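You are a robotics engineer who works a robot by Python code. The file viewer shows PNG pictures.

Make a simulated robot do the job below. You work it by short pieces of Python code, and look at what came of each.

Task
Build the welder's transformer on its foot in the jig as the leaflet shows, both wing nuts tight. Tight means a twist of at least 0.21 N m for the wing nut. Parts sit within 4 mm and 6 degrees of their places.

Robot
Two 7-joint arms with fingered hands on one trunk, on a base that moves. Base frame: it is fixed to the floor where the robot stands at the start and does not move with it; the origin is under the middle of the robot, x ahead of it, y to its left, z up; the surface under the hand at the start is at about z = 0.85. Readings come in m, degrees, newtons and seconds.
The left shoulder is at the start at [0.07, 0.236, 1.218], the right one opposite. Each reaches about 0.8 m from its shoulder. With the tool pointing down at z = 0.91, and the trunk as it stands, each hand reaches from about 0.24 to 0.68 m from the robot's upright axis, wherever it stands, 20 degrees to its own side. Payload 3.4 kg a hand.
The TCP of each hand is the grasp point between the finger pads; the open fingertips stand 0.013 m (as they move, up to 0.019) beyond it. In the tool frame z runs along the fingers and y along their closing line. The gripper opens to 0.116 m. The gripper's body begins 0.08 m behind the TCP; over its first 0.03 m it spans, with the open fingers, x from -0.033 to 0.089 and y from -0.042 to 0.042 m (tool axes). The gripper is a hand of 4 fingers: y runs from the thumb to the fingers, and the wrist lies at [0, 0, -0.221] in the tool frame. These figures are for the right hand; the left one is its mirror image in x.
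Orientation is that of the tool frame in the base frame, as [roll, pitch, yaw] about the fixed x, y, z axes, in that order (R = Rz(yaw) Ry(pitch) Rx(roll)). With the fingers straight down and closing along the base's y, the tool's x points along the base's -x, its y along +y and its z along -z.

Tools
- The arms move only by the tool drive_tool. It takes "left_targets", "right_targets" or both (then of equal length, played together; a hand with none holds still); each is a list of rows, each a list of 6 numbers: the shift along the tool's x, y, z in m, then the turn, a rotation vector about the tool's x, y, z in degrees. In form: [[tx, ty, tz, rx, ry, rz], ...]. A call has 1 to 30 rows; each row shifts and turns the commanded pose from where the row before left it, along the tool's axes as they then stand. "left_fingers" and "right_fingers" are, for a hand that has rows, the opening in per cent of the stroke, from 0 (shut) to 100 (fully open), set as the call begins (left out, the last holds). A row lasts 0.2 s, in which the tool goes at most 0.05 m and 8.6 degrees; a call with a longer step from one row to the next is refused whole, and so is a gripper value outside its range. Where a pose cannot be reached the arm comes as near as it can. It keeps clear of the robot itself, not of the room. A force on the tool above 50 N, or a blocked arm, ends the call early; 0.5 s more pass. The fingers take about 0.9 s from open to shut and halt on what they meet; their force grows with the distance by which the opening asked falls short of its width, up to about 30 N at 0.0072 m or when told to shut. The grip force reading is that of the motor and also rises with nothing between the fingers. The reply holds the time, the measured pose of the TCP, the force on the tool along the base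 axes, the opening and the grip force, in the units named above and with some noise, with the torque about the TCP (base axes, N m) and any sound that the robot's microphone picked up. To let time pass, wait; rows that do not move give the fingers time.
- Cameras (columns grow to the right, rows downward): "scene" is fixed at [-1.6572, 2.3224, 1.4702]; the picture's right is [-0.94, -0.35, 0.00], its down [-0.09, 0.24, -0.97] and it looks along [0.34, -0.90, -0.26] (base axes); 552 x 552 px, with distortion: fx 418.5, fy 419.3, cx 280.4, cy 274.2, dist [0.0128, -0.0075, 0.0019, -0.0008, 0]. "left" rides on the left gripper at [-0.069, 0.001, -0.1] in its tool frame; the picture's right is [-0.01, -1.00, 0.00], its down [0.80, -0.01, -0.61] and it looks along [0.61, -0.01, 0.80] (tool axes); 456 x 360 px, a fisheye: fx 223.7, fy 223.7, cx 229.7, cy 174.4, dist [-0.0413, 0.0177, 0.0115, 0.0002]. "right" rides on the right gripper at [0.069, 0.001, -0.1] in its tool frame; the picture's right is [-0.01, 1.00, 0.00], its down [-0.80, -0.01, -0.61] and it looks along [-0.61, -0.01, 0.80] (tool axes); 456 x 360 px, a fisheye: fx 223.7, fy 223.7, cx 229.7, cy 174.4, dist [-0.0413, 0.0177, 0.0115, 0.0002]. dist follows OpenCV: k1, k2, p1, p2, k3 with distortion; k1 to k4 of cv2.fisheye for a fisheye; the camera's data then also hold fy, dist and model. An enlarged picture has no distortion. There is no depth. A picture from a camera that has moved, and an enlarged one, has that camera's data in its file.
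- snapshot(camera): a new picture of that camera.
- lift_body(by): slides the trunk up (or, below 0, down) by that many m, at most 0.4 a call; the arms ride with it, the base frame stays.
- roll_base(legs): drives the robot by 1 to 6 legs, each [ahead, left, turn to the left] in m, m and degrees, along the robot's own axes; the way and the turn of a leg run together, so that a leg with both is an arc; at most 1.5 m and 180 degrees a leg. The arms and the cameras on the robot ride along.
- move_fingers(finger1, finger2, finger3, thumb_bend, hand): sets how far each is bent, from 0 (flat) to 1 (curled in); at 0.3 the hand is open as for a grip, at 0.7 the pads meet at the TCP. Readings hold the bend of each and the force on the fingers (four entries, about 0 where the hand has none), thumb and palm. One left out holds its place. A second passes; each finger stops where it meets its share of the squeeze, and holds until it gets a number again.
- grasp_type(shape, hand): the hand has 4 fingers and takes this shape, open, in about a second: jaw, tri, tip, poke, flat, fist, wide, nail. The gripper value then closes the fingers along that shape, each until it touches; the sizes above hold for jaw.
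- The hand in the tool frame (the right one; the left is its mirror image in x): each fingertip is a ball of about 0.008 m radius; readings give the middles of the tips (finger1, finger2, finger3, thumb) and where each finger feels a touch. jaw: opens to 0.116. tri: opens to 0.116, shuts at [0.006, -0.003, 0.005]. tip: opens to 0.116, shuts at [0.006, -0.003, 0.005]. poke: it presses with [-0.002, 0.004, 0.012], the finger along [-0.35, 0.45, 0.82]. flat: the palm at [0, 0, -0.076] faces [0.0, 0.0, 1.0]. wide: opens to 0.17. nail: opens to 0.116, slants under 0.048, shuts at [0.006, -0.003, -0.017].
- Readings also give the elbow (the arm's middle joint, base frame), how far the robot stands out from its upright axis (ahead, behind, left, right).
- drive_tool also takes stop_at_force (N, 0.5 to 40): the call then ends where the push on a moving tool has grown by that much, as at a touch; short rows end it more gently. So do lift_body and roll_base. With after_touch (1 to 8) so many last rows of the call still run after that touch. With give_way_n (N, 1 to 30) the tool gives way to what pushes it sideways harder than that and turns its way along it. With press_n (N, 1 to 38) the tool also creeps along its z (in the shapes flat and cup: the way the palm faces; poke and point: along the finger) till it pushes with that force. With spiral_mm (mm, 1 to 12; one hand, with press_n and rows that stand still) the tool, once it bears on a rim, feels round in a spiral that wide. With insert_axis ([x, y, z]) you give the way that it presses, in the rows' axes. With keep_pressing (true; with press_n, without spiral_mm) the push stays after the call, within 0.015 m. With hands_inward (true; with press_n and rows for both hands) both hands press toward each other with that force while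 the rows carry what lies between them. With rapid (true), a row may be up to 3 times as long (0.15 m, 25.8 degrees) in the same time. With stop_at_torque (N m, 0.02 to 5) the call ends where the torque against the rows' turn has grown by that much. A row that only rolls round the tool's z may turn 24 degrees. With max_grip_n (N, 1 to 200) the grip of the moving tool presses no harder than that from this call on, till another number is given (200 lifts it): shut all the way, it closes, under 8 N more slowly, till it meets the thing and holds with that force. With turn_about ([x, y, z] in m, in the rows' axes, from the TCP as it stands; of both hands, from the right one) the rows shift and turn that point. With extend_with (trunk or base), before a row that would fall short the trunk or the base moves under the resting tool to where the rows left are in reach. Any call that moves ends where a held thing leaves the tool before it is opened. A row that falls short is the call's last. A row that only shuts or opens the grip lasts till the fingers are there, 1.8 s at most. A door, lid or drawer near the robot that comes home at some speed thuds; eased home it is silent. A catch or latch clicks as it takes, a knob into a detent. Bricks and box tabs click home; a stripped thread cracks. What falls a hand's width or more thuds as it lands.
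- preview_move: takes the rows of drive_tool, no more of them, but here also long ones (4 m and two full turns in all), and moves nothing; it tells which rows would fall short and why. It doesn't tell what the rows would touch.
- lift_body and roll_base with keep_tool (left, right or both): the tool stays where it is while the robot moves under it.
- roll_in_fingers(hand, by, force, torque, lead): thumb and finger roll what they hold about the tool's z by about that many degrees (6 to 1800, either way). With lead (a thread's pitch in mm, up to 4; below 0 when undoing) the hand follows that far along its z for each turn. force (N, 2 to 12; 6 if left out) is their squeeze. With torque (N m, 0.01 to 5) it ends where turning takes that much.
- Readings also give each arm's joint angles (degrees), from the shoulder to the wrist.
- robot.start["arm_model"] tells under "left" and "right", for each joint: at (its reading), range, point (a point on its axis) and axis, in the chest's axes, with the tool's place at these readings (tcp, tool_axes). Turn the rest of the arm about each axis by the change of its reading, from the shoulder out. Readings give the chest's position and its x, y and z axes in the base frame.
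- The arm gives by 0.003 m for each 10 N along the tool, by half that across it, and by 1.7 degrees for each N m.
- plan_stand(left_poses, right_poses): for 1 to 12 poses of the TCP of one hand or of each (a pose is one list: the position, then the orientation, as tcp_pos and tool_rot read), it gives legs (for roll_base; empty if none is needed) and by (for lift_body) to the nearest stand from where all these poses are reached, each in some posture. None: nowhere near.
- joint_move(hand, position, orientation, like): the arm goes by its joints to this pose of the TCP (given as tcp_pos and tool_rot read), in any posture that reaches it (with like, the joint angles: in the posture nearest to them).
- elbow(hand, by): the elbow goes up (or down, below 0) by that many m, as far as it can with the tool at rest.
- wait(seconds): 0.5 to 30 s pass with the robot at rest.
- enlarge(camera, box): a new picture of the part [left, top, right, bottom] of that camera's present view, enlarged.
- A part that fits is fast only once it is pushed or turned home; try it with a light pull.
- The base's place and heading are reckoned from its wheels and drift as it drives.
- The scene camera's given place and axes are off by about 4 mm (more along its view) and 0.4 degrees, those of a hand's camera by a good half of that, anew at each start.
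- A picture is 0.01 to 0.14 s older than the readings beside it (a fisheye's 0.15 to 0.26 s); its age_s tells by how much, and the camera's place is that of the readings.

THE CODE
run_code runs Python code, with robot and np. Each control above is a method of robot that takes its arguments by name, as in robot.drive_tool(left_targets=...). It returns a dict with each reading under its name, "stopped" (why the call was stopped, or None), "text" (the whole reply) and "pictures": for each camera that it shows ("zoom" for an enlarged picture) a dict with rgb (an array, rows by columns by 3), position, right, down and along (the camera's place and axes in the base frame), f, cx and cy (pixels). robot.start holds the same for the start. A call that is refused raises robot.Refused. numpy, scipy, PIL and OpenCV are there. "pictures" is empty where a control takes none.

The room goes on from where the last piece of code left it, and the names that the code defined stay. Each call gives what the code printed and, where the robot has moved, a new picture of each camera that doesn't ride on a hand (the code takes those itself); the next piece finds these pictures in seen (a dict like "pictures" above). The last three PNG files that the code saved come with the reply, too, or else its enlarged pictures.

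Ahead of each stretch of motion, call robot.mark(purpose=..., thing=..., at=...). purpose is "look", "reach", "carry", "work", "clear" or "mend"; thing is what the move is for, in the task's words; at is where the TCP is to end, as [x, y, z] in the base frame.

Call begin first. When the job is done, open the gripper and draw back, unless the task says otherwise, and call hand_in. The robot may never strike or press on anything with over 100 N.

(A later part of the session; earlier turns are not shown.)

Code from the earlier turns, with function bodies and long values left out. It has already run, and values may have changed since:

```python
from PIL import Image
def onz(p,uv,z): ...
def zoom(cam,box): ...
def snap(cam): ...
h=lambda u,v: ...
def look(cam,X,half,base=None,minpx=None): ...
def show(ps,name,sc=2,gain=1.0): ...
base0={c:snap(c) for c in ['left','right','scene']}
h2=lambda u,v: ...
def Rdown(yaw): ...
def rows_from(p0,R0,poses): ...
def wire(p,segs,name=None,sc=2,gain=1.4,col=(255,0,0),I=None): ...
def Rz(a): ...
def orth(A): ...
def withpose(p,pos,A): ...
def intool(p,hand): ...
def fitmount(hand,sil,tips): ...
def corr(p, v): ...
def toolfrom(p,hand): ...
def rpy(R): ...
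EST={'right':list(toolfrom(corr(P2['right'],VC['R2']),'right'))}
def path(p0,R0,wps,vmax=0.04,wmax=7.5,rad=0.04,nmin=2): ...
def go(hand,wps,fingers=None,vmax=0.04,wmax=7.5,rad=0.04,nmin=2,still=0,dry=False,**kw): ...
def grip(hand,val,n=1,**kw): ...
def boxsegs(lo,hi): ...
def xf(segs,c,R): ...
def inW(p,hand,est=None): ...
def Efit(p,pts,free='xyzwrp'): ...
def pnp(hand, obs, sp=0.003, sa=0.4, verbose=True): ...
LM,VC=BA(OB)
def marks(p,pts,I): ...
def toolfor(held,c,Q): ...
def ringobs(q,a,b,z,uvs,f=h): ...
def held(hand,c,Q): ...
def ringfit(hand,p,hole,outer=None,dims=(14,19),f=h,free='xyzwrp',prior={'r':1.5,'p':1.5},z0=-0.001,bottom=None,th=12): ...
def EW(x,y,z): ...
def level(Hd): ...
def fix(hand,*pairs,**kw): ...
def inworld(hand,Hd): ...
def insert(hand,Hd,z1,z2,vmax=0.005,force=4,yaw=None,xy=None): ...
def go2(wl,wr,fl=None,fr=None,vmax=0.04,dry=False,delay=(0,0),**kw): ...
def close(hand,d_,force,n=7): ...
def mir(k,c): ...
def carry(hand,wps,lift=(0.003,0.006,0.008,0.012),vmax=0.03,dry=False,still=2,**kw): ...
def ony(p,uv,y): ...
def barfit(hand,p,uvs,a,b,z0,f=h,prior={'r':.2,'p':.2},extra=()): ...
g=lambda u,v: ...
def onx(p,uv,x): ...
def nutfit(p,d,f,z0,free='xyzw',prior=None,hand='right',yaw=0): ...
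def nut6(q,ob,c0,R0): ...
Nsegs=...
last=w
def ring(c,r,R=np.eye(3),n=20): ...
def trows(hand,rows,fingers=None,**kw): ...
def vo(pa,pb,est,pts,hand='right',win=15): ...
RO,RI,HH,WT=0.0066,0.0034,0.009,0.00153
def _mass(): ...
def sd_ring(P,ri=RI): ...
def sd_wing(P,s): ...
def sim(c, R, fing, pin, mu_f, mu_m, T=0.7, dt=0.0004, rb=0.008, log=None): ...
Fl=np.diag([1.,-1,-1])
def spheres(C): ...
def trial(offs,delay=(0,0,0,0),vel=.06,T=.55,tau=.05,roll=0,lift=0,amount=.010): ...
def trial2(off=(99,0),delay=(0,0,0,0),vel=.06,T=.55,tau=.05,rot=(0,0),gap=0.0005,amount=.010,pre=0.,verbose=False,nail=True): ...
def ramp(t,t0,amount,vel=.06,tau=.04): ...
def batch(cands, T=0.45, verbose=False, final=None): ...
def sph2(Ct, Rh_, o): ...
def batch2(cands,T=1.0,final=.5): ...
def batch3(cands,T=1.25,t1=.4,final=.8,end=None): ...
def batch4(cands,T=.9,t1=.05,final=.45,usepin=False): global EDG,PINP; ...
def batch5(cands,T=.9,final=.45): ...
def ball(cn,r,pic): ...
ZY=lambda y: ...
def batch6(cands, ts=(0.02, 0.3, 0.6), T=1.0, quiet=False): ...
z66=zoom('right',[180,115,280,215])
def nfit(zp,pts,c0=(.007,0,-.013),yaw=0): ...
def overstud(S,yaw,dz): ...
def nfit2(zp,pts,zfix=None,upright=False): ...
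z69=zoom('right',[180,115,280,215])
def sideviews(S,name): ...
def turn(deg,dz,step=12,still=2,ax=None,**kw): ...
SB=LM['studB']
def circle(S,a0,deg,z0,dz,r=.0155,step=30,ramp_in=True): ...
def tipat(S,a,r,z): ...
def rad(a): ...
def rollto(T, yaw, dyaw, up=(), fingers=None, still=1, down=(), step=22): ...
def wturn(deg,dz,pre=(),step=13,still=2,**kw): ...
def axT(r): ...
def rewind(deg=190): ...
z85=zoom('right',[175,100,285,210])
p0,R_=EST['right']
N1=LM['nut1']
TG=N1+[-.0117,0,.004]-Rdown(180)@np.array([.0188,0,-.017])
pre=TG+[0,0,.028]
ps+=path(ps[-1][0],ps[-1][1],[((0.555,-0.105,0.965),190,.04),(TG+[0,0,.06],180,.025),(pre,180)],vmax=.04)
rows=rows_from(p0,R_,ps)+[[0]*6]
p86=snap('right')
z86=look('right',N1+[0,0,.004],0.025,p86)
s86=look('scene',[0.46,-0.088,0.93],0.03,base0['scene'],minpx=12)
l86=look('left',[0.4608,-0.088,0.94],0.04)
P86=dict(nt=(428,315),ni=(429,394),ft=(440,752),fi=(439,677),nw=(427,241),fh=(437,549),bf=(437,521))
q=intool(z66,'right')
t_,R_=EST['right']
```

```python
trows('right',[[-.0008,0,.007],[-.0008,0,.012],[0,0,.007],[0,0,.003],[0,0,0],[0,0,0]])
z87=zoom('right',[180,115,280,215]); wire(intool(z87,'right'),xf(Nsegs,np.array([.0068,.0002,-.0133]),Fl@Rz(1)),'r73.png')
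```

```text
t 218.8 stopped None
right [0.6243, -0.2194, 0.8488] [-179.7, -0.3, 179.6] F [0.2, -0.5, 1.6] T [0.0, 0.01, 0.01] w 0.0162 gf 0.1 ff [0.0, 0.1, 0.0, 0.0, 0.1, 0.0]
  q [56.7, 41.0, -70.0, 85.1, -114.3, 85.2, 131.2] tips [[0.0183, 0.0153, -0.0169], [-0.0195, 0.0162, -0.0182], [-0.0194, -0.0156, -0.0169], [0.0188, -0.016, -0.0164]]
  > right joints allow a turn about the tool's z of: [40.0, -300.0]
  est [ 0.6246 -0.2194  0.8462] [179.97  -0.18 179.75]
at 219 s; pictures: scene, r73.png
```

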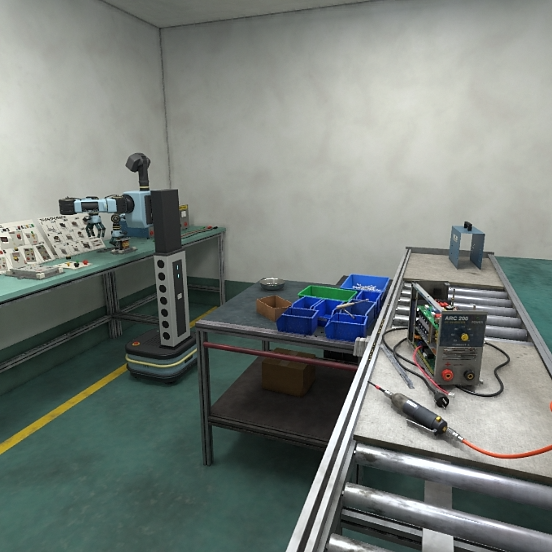

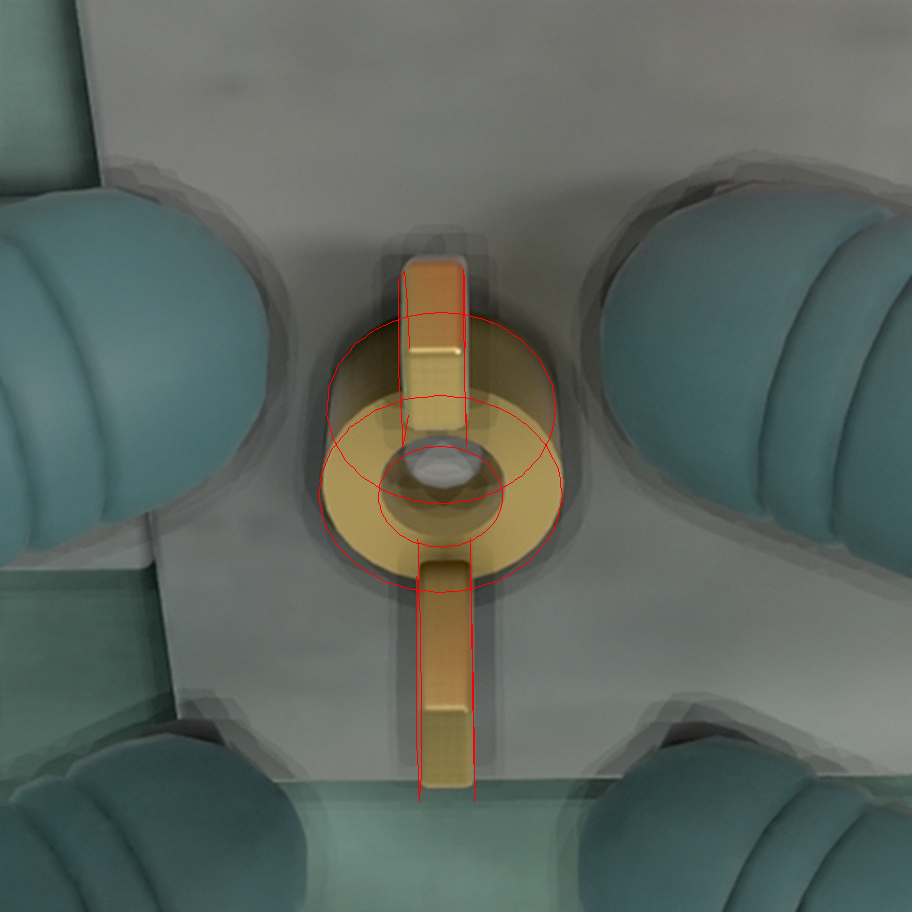

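```python
c87,R87=nfit2(z87,dict(nt=(436,350),ni=(438,429),ft=(447,786),fi=(447,709),nw=(435,263),fh=(445,562),bf=(444,533)),upright=True)
d=c87-np.array([.0068,.0002,-.0132]); d=np.clip(d,-.0012,.0012); print(d)
trows('right',[[d[0],d[1],d[2]]]+[[0]*6]*8,fingers=0,max_grip_n=7); print(last.get('right_touch'))
z88=zoom('right',[180,115,280,215]); show([z88],'r74.png',gain=1.3)
```

```text
[  7.16   0.32 -12.38   0.    -0.02  -0.7 ] cost 0.012
[0.0004 0.0001 0.0008]
t 221.6 stopped None
right [0.6233, -0.2187, 0.8459] [-179.7, -0.2, 179.6] F [1.0, -0.2, -0.4] T [-0.01, -0.01, 0.02] w 0.0 gf 7.1 ff [5.3, 0.0, 0.0, 0.0, 5.4, 0.1]
  q [56.6, 40.9, -70.0, 85.1, -114.4, 85.1, 131.3] tips [[0.019, 0.0081, -0.0182], [-0.0188, 0.0062, -0.0198], [-0.0187, -0.0062, -0.0198], [0.0188, -0.0066, -0.0185]]
  > right joints allow a turn about the tool's z of: [40.0, -300.0]
  est [ 0.6243 -0.2193  0.8453] [179.97  -0.18 179.75]
[[0.0184, 0.0022, -0.0173], None, None, [0.0181, -0.0013, -0.0181]]
at 222 s; pictures: scene, r74.png
```

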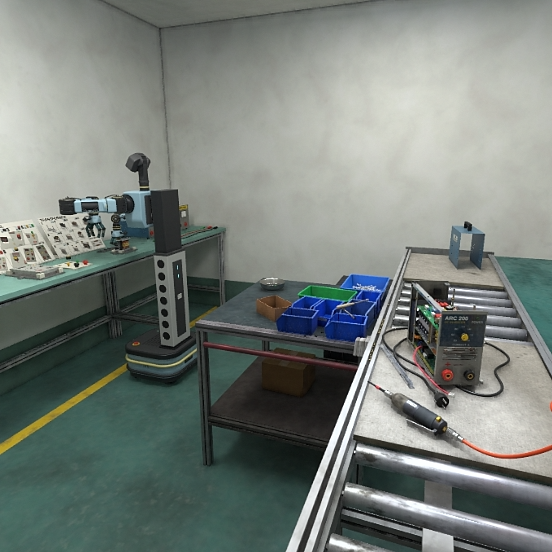

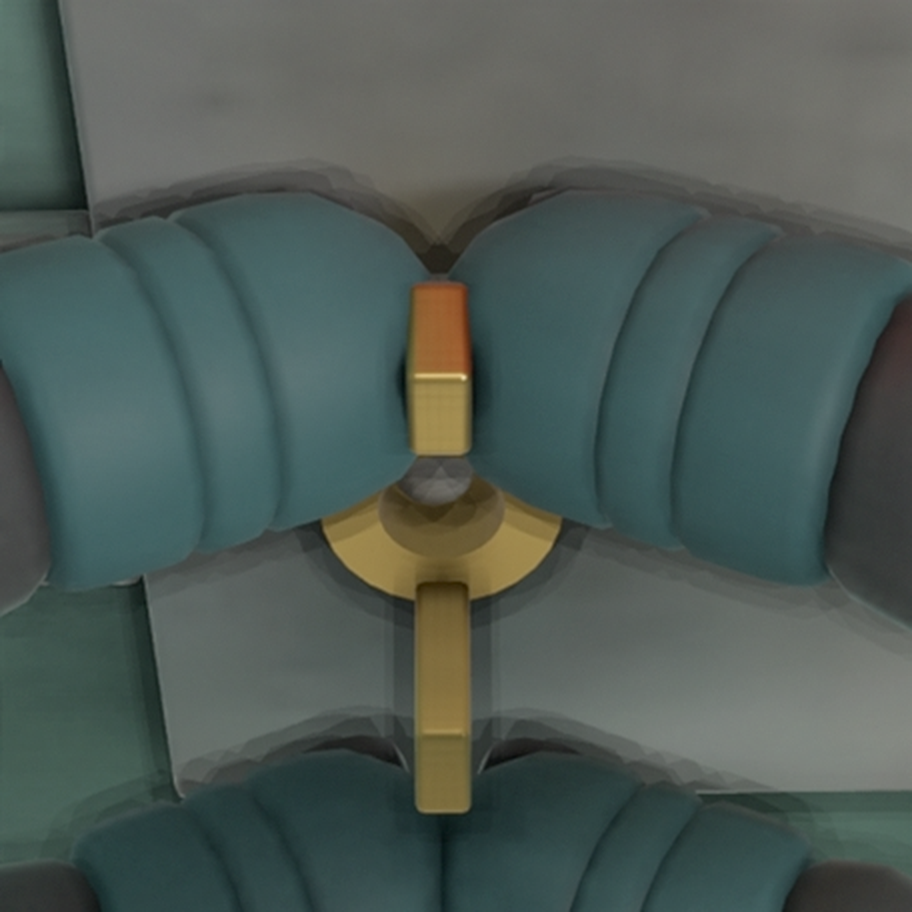

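```python
SA=LM['studA']; mouthT=np.array([.0070,.0003,-.0048])
T1=overstud(SA,290,.014)
wps=[((0.618,-0.215,0.915),192,.03),((0.545,-0.175,0.98),235,.05),((T1[0],T1[1],0.976),290,.012),(T1,290)]
carry('right',wps,lift=(.002,.003,.004,.008),vmax=.027,dry=True)
robot.mark(purpose='carry',thing='wing nut',at=[float(v) for v in overstud(SA,290,-.004)])
carry('right',wps,lift=(.002,.003,.004,.008),vmax=.027); print(last.get('right_touch'))
z89=zoom('right',[180,115,280,215]); zw=zoom('right',[90,20,370,300]); show([z89,zw],'r75.png',gain=1.3)
l89,s89,bx=sideviews(SA+[0,0,.004],'r76.png')
```

```text
24 every row is in reach
[[ 0.6243 -0.2193  0.8473]
 [ 0.6243 -0.2193  0.8503]
 [ 0.6243 -0.2193  0.8543]
 [ 0.6243 -0.2193  0.8623]
 [ 0.6226 -0.2182  0.8762]
 [ 0.6185 -0.2155  0.9012]
 [ 0.6096 -0.2105  0.9196]
 [ 0.6013 -0.2059  0.9296]
 [ 0.5897 -0.1995  0.9402]
 [ 0.5776 -0.1929  0.9508]
 [ 0.5654 -0.1861  0.9602]
 [ 0.5527 -0.1791  0.9675]
 [ 0.5406 -0.1723  0.9726]
 [ 0.5301 -0.1664  0.9756]
 [ 0.5195 -0.1604  0.9774]
 [ 0.5086 -0.1543  0.9781]
 [ 0.4976 -0.148   0.9778]
 [ 0.4865 -0.1417  0.9773]
 [ 0.4755 -0.1354  0.9768]
 [ 0.4659 -0.13    0.976 ]
 [ 0.4591 -0.1261  0.9691]
 [ 0.459  -0.126   0.9589]]
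t 226.5 stopped None
right [0.4579, -0.1253, 0.9595] [180.0, -0.3, -70.2] F [-0.8, 0.5, 0.2] T [0.0, 0.02, -0.02] w 0.0 gf 6.7 ff [5.3, 0.0, 0.0, 0.1, 5.4, 0.1]
  q [65.3, 46.8, -74.8, 130.3, -105.2, 98.4, 60.3] tips [[0.019, 0.0081, -0.0182], [-0.0188, 0.0062, -0.0198], [-0.0187, -0.0062, -0.0198], [0.0188, -0.0066, -0.0185]]
  > right joints allow a turn about the tool's z of: [110.0, -230.0]
[[0.0185, 0.002, -0.0187], None, None, [0.0186, -0.0012, -0.0176]]
at 227 s; pictures: scene, r75.png, r76.png
```

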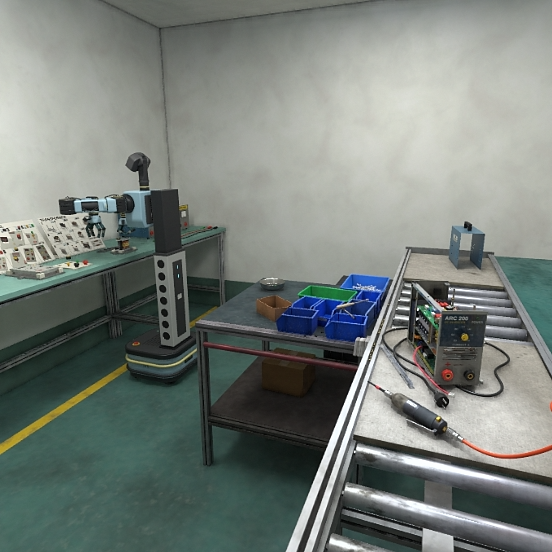

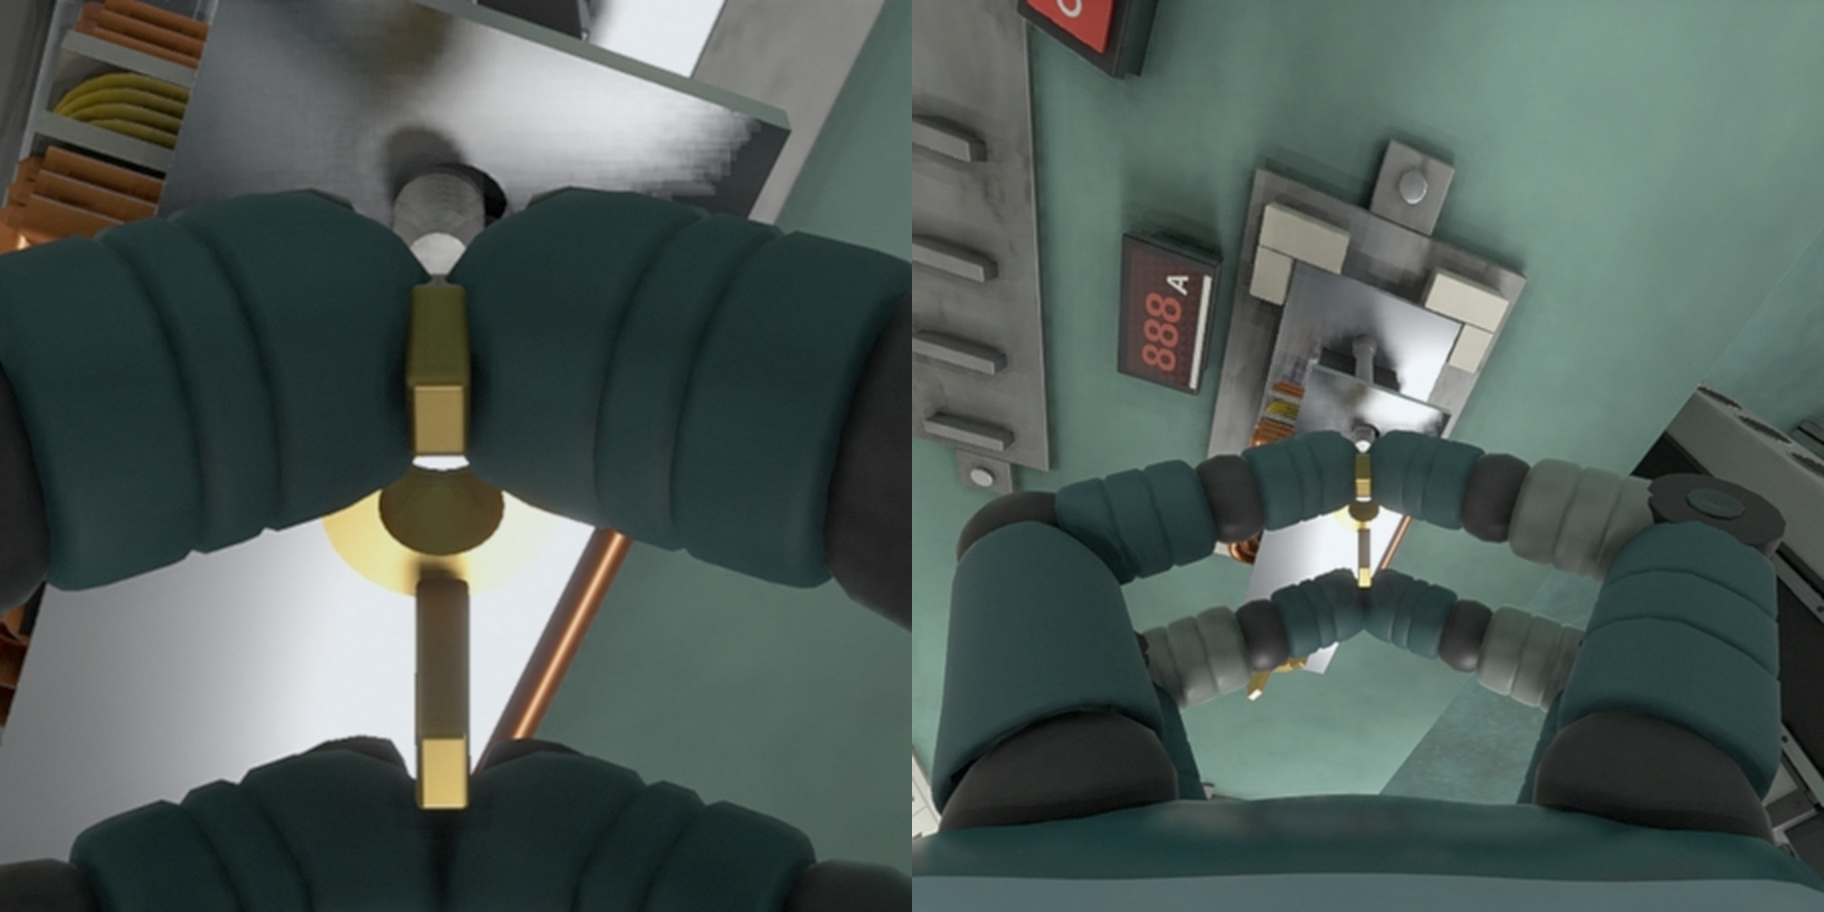

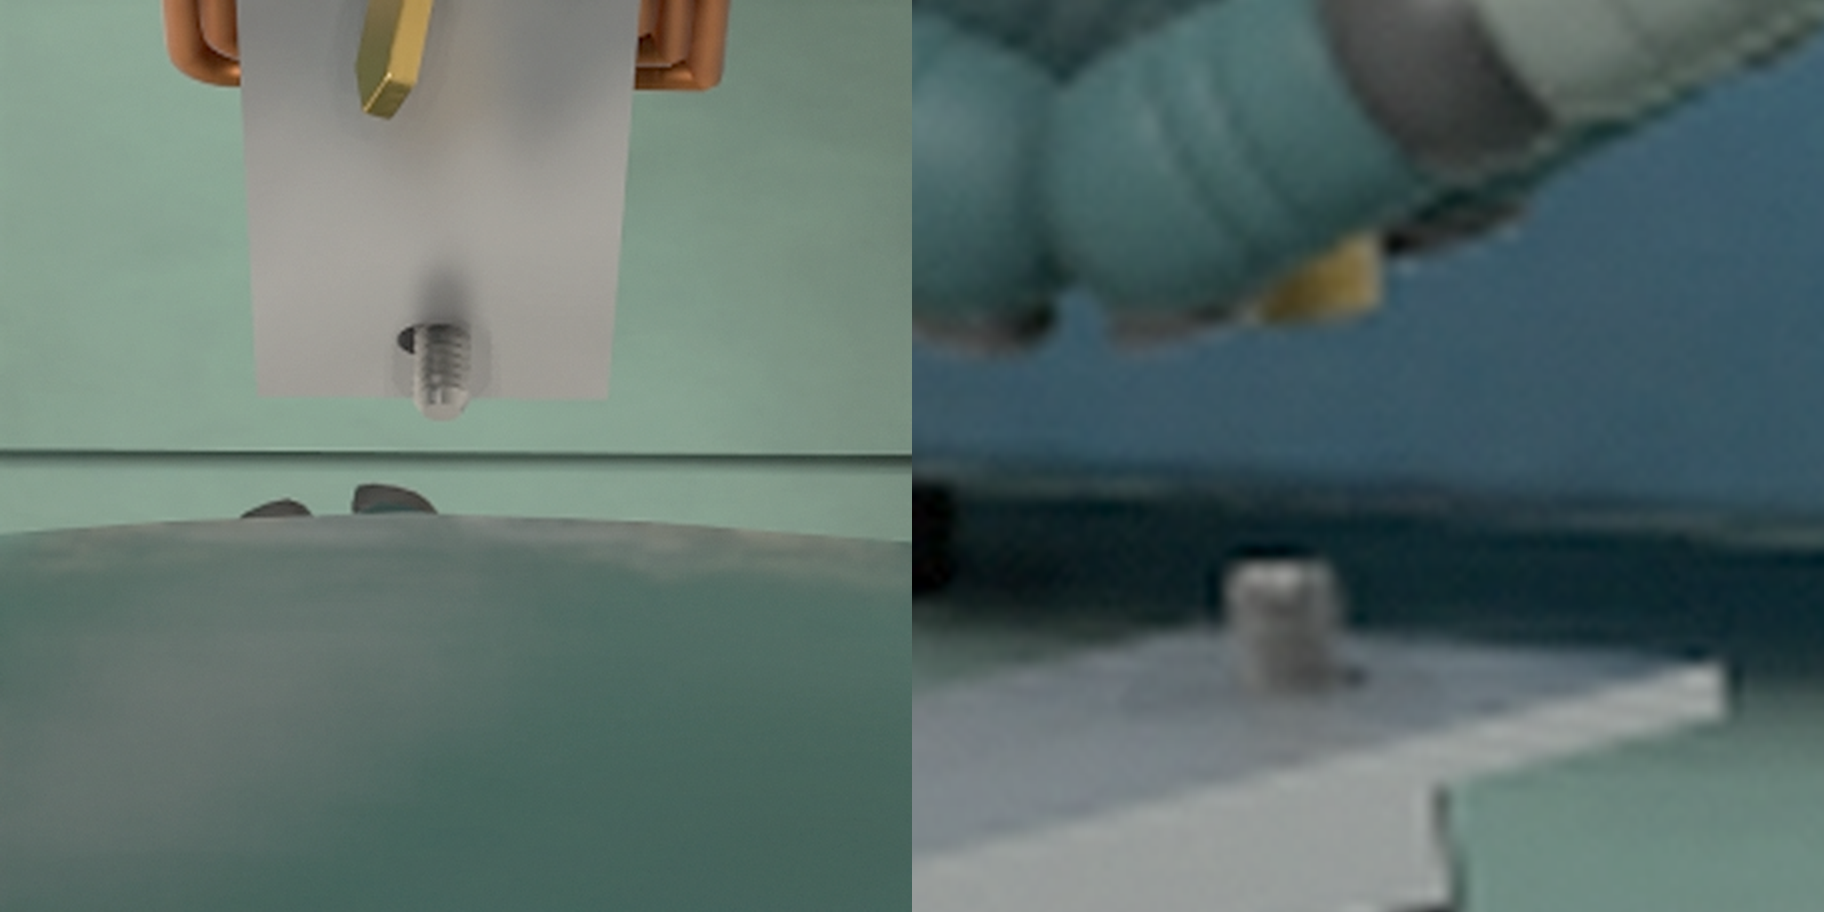

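```python
c89,R89=nfit2(z89,dict(nt=(441,385),ni=(441,454),ft=(444,807),fi=(443,739),nw=(439,288),fh=(442,580),bf=(441,553)),zfix=-14.0)
m=c89-R89[:,2]*HH; print('mouth',m*1000)
q=intool(z89,'right'); zt=m[2]+.015
print('base near edge',onz(q,h(439,172),zt+.0075)*1000-[3,0,0],'width',1000*np.linalg.norm(onz(q,h(393,215),zt+.0065)-onz(q,h(485,215),zt+.0065)))
print('top near edge',onz(q,h(438,232),zt)*1000-[2.1,0,0], 'top near edge (chamfer)',onz(q,h(438,232),zt+.0008)*1000-[3,0,0])
q=intool(z69,'right'); print('earlier stud B base',onz(q,h(427,202),.0185)*1000-[3,0,0])
```

```text
[  6.9    0.22 -14.     0.67   1.12   0.19] cost 0.07
mouth [ 7.0735  0.1124 -5.0031]
base near edge [ 7.8895  0.0129 17.4969] width 6.093112635517172
top near edge [ 8.401  -0.0196  9.9969] top near edge (chamfer) [ 7.0701 -0.0283 10.7969]
earlier stud B base [ 5.1824 -0.825  18.5   ]
at 227 s; pictures: none, as the robot has not moved
```

```python
trows('right',[[.0003,-.0002,.004],[.0001,-.0001,.006],[0,0,.0035],[0,0,.0015],[0,0,.001],[0,0,0],[0,0,0]]); print(last.get('right_mean force'))
z90=zoom('right',[180,115,280,215]); l90,s90,bx=sideviews(SA+[0,0,.004],'r77.png'); show([z90],'r78.png',gain=1.3)
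```

```text
t 228.0 stopped None
right [0.4578, -0.1266, 0.9445] [180.0, -0.3, -70.3] F [-0.1, -0.5, -0.2] T [-0.03, -0.02, 0.0] w 0.0 gf 6.7 ff [5.4, 0.1, 0.0, 0.0, 5.4, 0.0]
  q [63.7, 47.0, -76.3, 129.6, -107.8, 96.8, 59.6] tips [[0.019, 0.0081, -0.0182], [-0.0188, 0.0062, -0.0198], [-0.0187, -0.0062, -0.0198], [0.0188, -0.0066, -0.0185]]
  > right joints allow a turn about the tool's z of: [120.0, -230.0]
  est [ 0.4594 -0.1263  0.9429] [180.   0. -70.]
[-0.21, 0.23, -0.32]
at 228 s; pictures: scene, r77.png, r78.png
```

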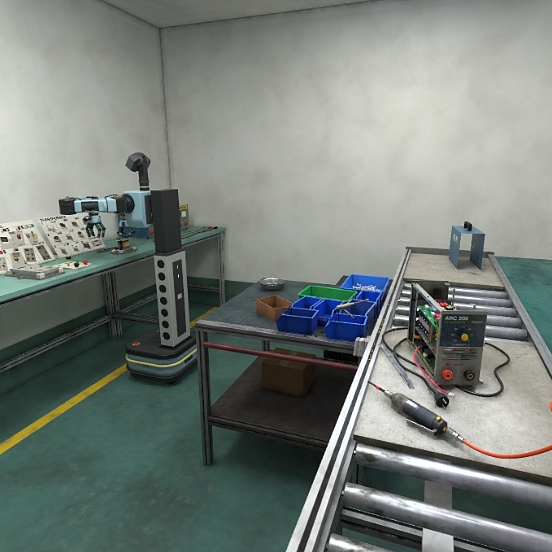

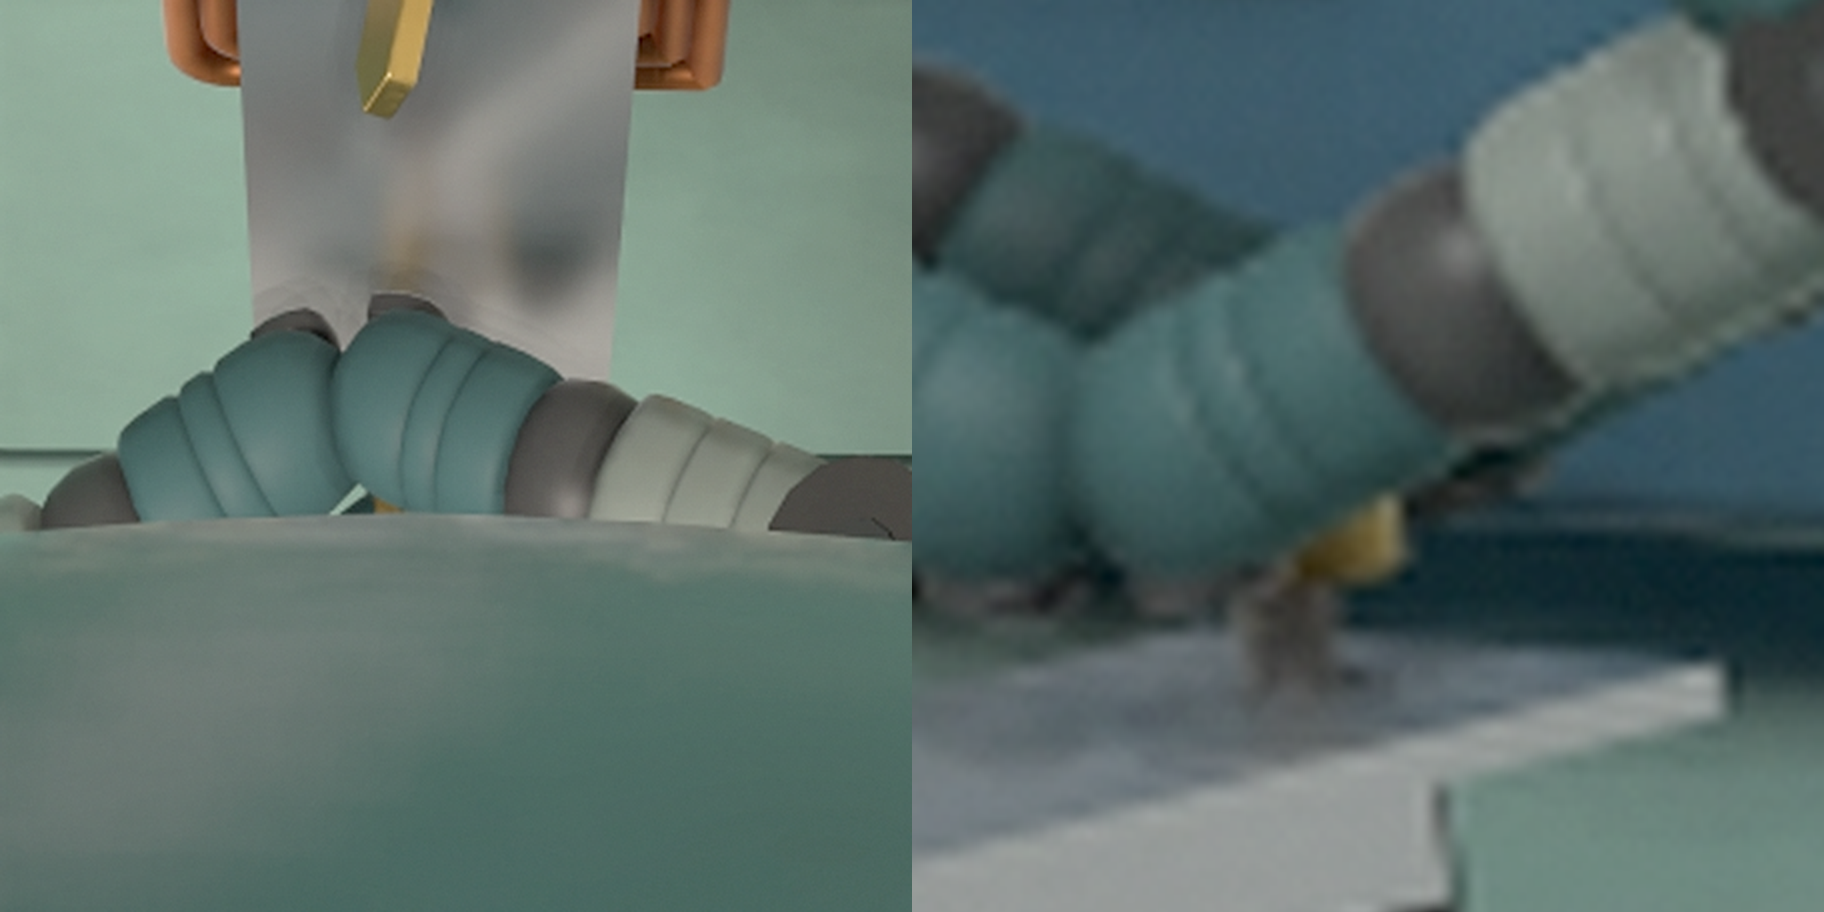

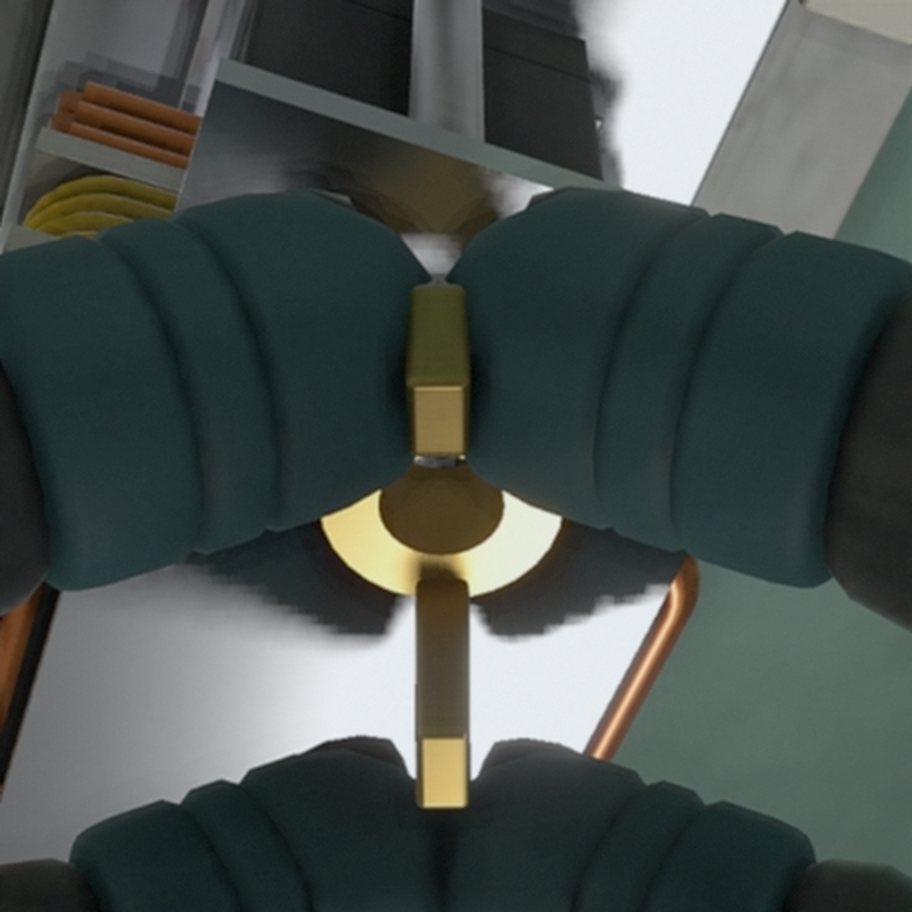

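```python
robot.mark(purpose='carry',thing='second wing nut onto the near stud',at=[0.4594,-0.1263,0.9395])
r=trows('right',[[0,0,.0008],[0,0,.0009],[0,0,.0008],[0,0,.0006],[0,0,.0003],[0,0,0],[0,0,0]],stop_at_force=2.0)
print(r.get('right_mean force'))
l,s,box=sideviews(SA+[0,0,.004],'r79.png')
z=zoom('right',[150,80,310,240]); show([z],'r80.png',2)
```

```text
t 229.5 stopped stopped in row 5 (right hand): the force on the tool changed by as much as was asked; the commanded pose now lies on the row's line, as far along as the tool got
right [0.4582, -0.1254, 0.9405] [180.0, -0.3, -70.3] F [-0.5, 1.2, -1.0] T [0.04, 0.02, -0.01] w 0.0 gf 7.1 ff [5.3, 0.0, 0.1, 0.0, 5.3, 0.0]
  q [63.4, 47.0, -76.6, 129.4, -108.3, 96.4, 59.5] tips [[0.019, 0.0081, -0.0182], [-0.0188, 0.0062, -0.0198], [-0.0187, -0.0062, -0.0198], [0.0188, -0.0066, -0.0185]]
  > right joints allow a turn about the tool's z of: [120.0, -230.0]
  > stopped in row 5 (right hand): the force on the tool changed by as much as was asked; the commanded pose now lies on the row's line, as far along as the tool got
  est [ 0.4598 -0.1251  0.9389] [180.   0. -70.]
None
at 229 s; pictures: scene, r79.png, r80.png
```

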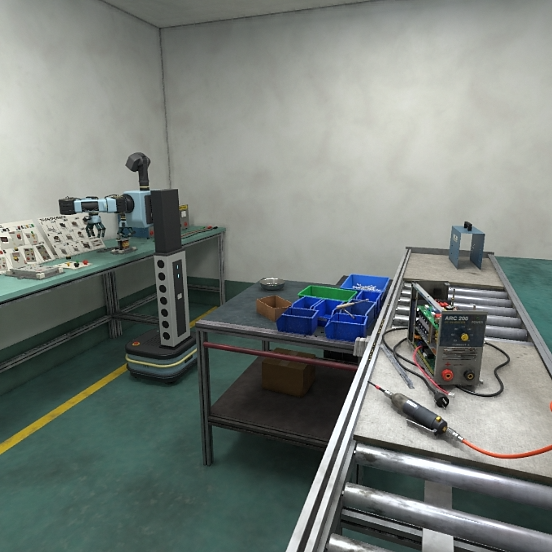

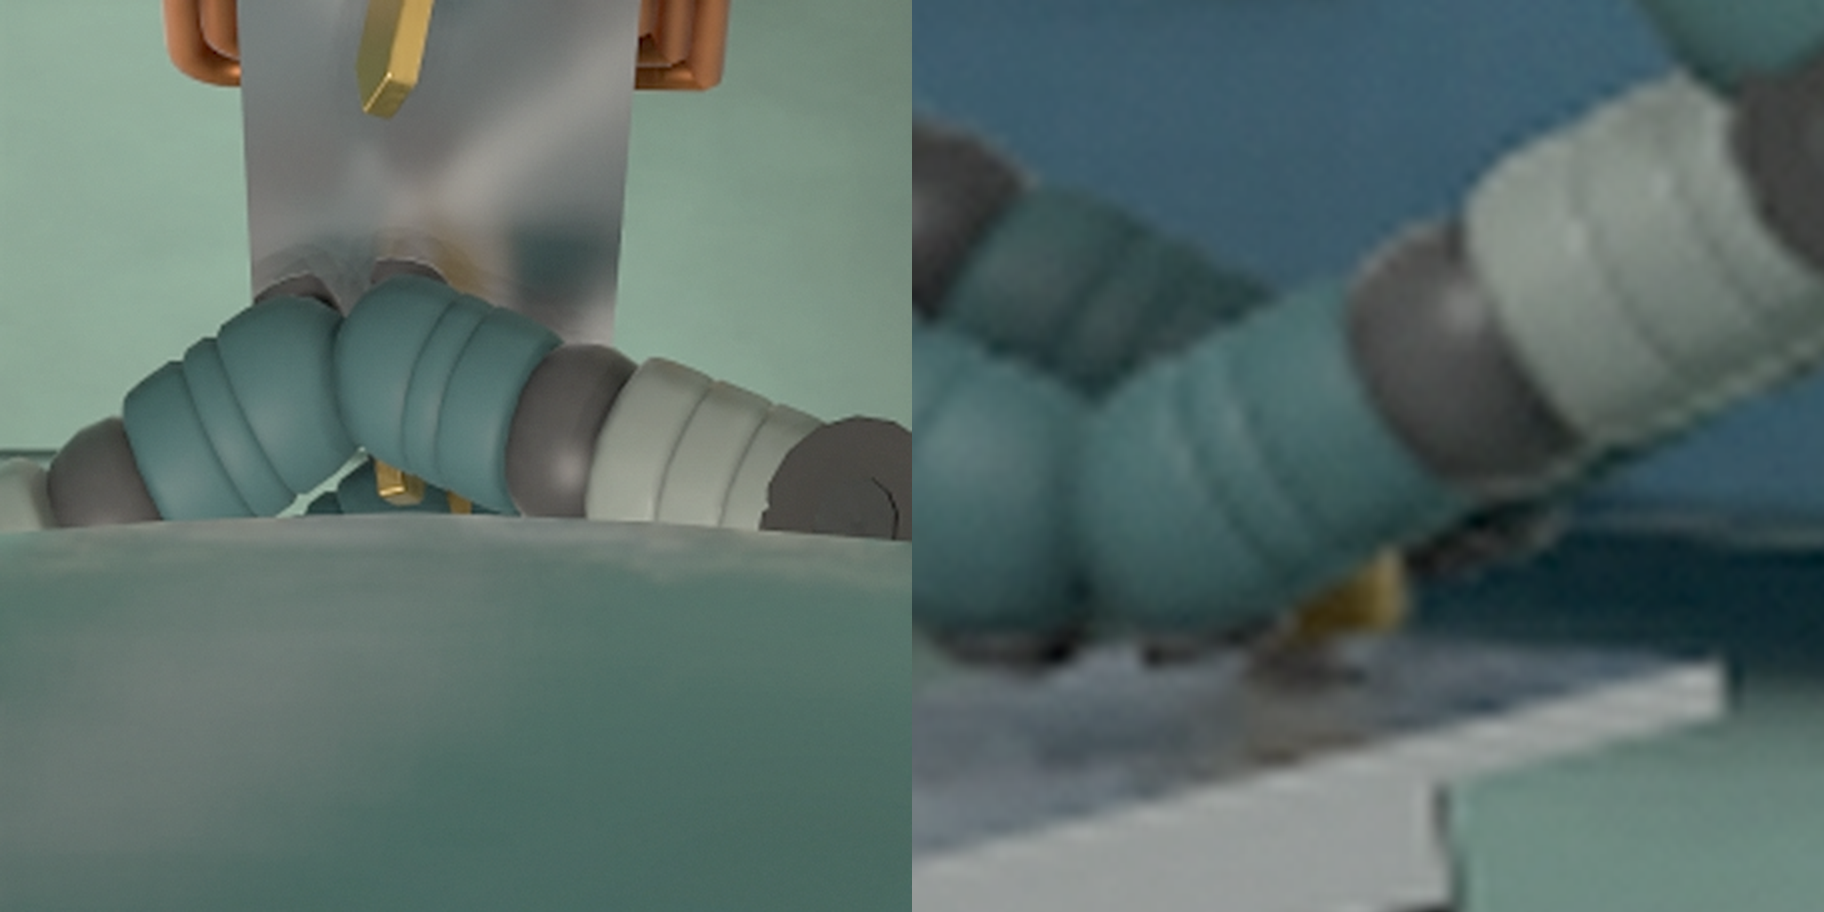

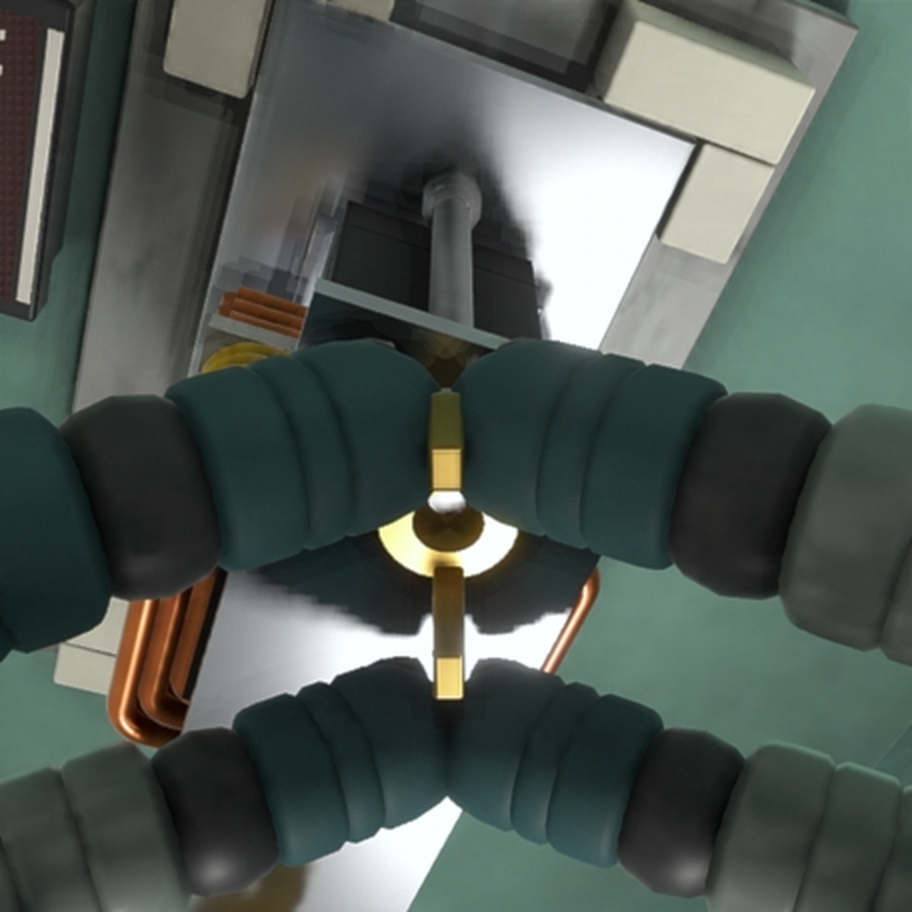

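```python
robot.mark(purpose='work',thing='second wing nut: start the thread',at=[0.468,-0.131,0.939])
AX=[0.0070,0.0002,-0.005]
r=turn(100,0.0006)
l,s,box=sideviews(SA+[0,0,.004],'r81.png')
z=zoom('right',[150,80,310,240]); show([z],'r82.png',2)
```

```text
t 231.9 stopped None
right [0.4673, -0.1314, 0.9417] [-179.8, 0.1, -170.1] F [0.5, -2.5, 0.1] T [0.04, 0.02, 0.08] w 0.0 gf 7.2 ff [5.0, 0.0, 0.1, 0.1, 7.2, 0.0]
  q [54.1, 45.5, -66.6, 127.9, -112.0, 101.9, 155.0] tips [[0.0187, 0.0071, -0.0177], [-0.0188, 0.0062, -0.0198], [-0.0187, -0.0062, -0.0198], [0.0188, -0.0066, -0.0185]]
  > right joints allow a turn about the tool's z of: [20.0, -330.0]
  est [ 0.4689 -0.1311  0.9401] [-179.8    0.4 -169.8]
 touch [[0.018, 0.0019, -0.0172], None, None, [0.0192, -0.0014, -0.0187]] meanF [0.75, -2.44, -0.63]
at 232 s; pictures: scene, r81.png, r82.png
```

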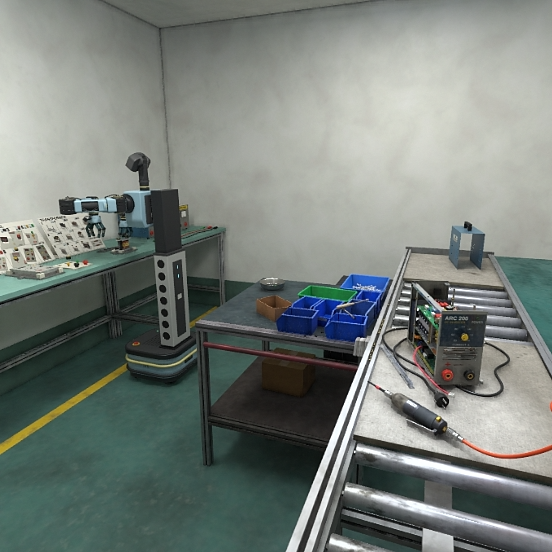

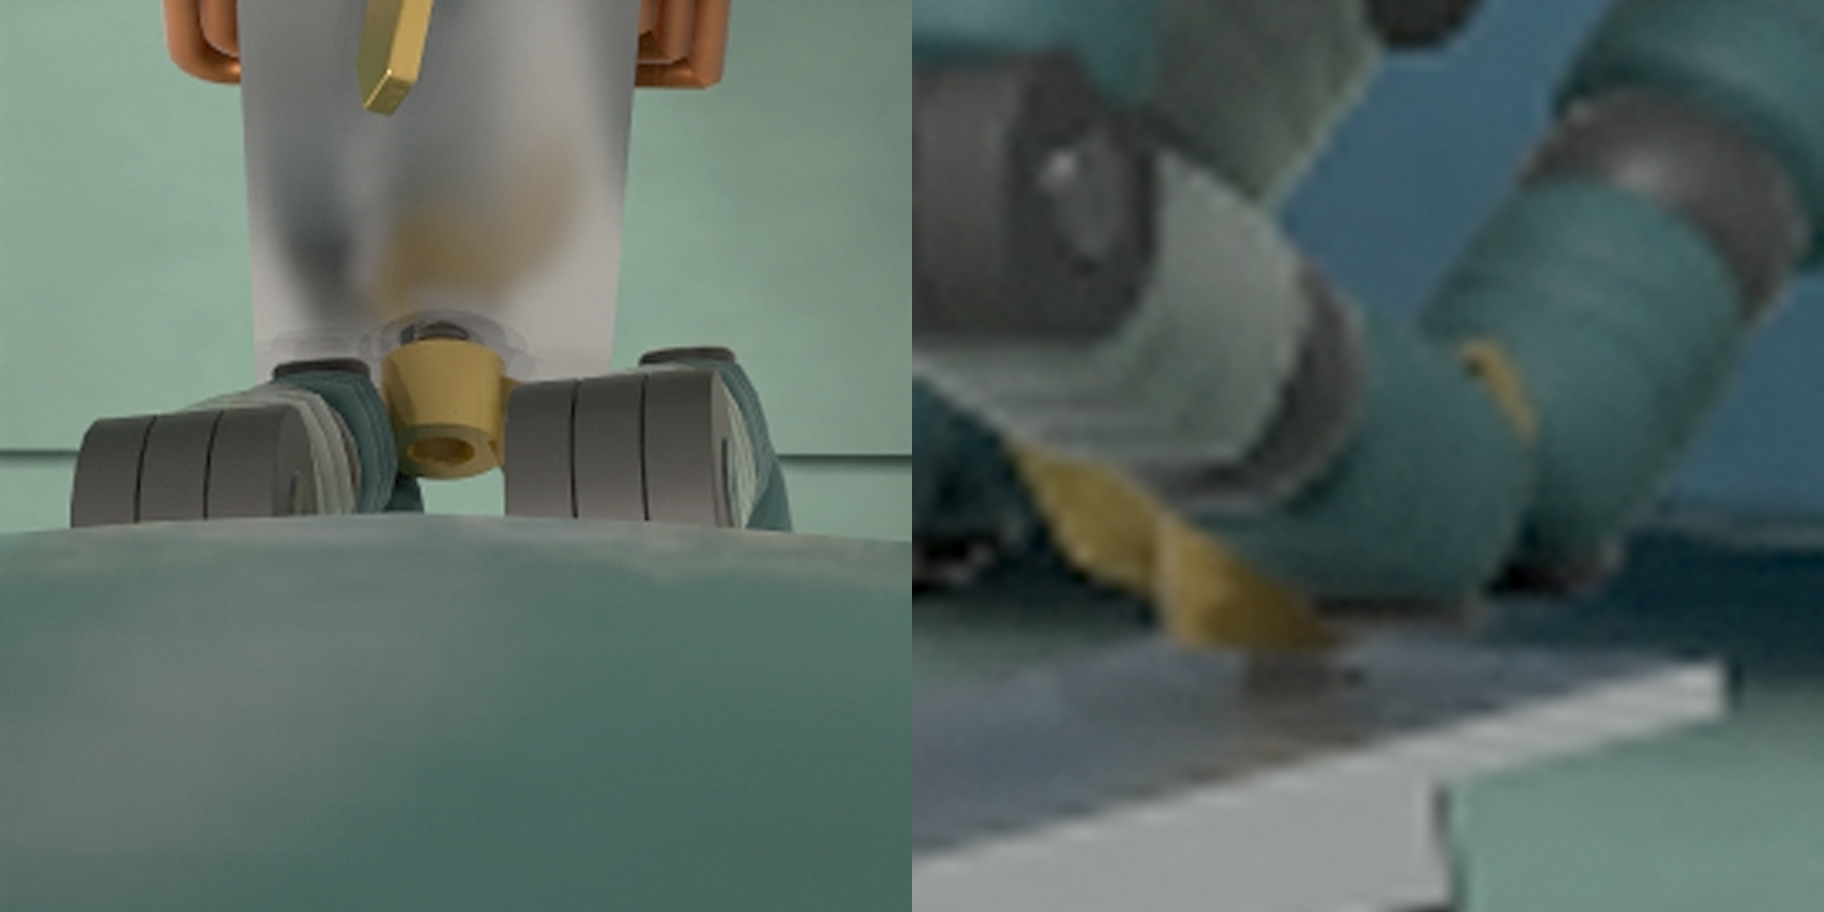

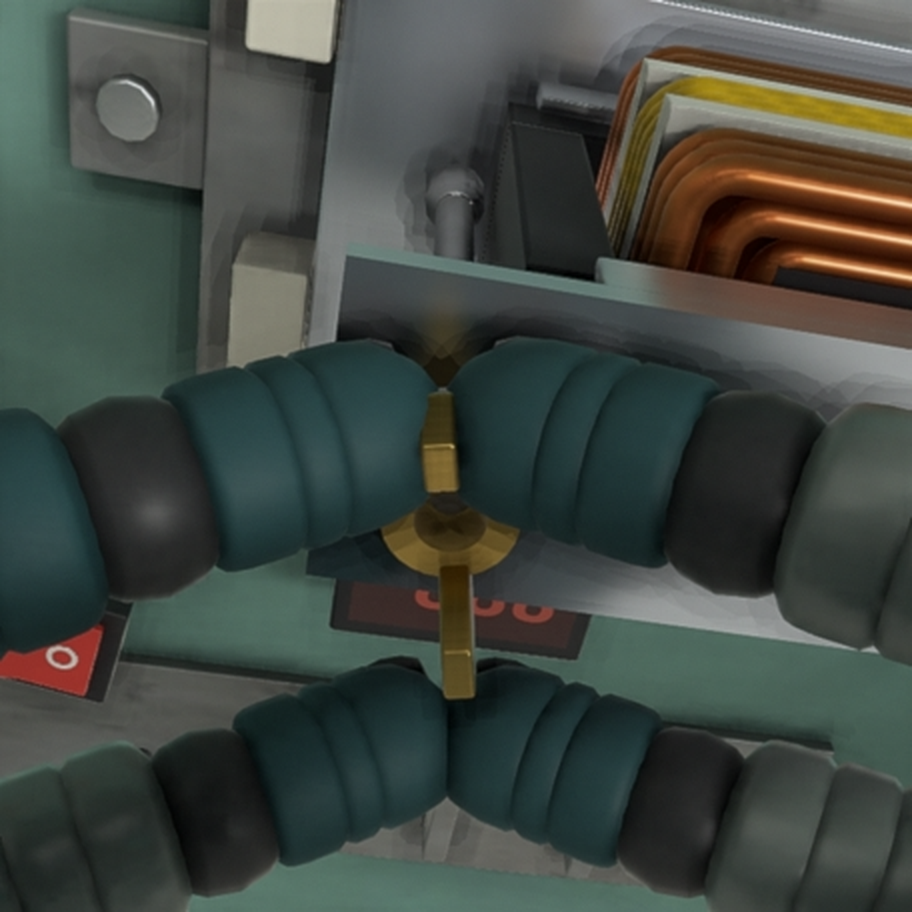

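```python
EST['right']=[np.array([0.4685,-0.1320,0.9398]),Rdown(190)]
print(EST['right'][1])
R=EST['right'][1]; SAc=SA-0.0006*R[:,1]
p0=EST['right'][0]
hov=tipat(SAc,105,.0135,0.9547+0.0065+0.011)
print(hov[0])
robot.mark(purpose='work',thing='second wing nut: spin it down with one finger',at=list(map(float,hov[0])))
r=trows('right',[[0,0,0],[0,0,-.005],[0,0,-.012],[0,0,-.010]],fingers=15)
r=go('right',[(hov[0],190)],fingers=55,vmax=0.014,still=2)
l,s,box=sideviews(SA+[0,0,.004],'r83.png')
z=zoom('right',[200,80,400,280]); show([z],'r84.png',2)
```

```text
[[-0.9848 -0.1736 -0.    ]
 [-0.1736  0.9848  0.    ]
 [ 0.      0.     -1.    ]]
[ 0.4834 -0.1563  0.9692]
t 233.9 stopped None
right [0.4681, -0.1324, 0.9674] [-179.7, 0.1, -170.0] F [-0.5, 0.0, 0.0] T [0.01, 0.03, -0.01] w 0.0179 gf 0.0 ff [0.1, 0.0, 0.0, 0.0, 0.0, 0.1]
  q [56.6, 44.9, -64.0, 128.9, -108.0, 105.2, 156.2] tips [[0.0201, 0.0172, -0.0171], [-0.0187, 0.0159, -0.0184], [-0.0192, -0.0173, -0.0173], [0.0187, -0.0169, -0.018]]
  > right joints allow a turn about the tool's z of: [20.0, -330.0]
  est [ 0.4685 -0.132   0.9668] [-180.    0. -170.]
t 235.1 stopped None
right [0.4822, -0.1567, 0.969] [-179.7, 0.1, -170.0] F [-0.4, 0.9, -0.3] T [0.01, -0.01, -0.01] w 0.0639 gf 0.1 ff [0.1, 0.0, 0.1, 0.0, 0.0, 0.1]
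  q [57.0, 49.0, -61.3, 127.8, -105.7, 104.7, 151.2] tips [[0.0192, 0.0407, -0.0028], [-0.0185, 0.0393, -0.0027], [-0.0192, -0.04, -0.0028], [0.0186, -0.0397, -0.0028]]
  > right joints allow a turn about the tool's z of: [20.0, -320.0]
  est [ 0.4834 -0.1563  0.9692] [-180.    0. -170.]
at 235 s; pictures: scene, r83.png, r84.png
```

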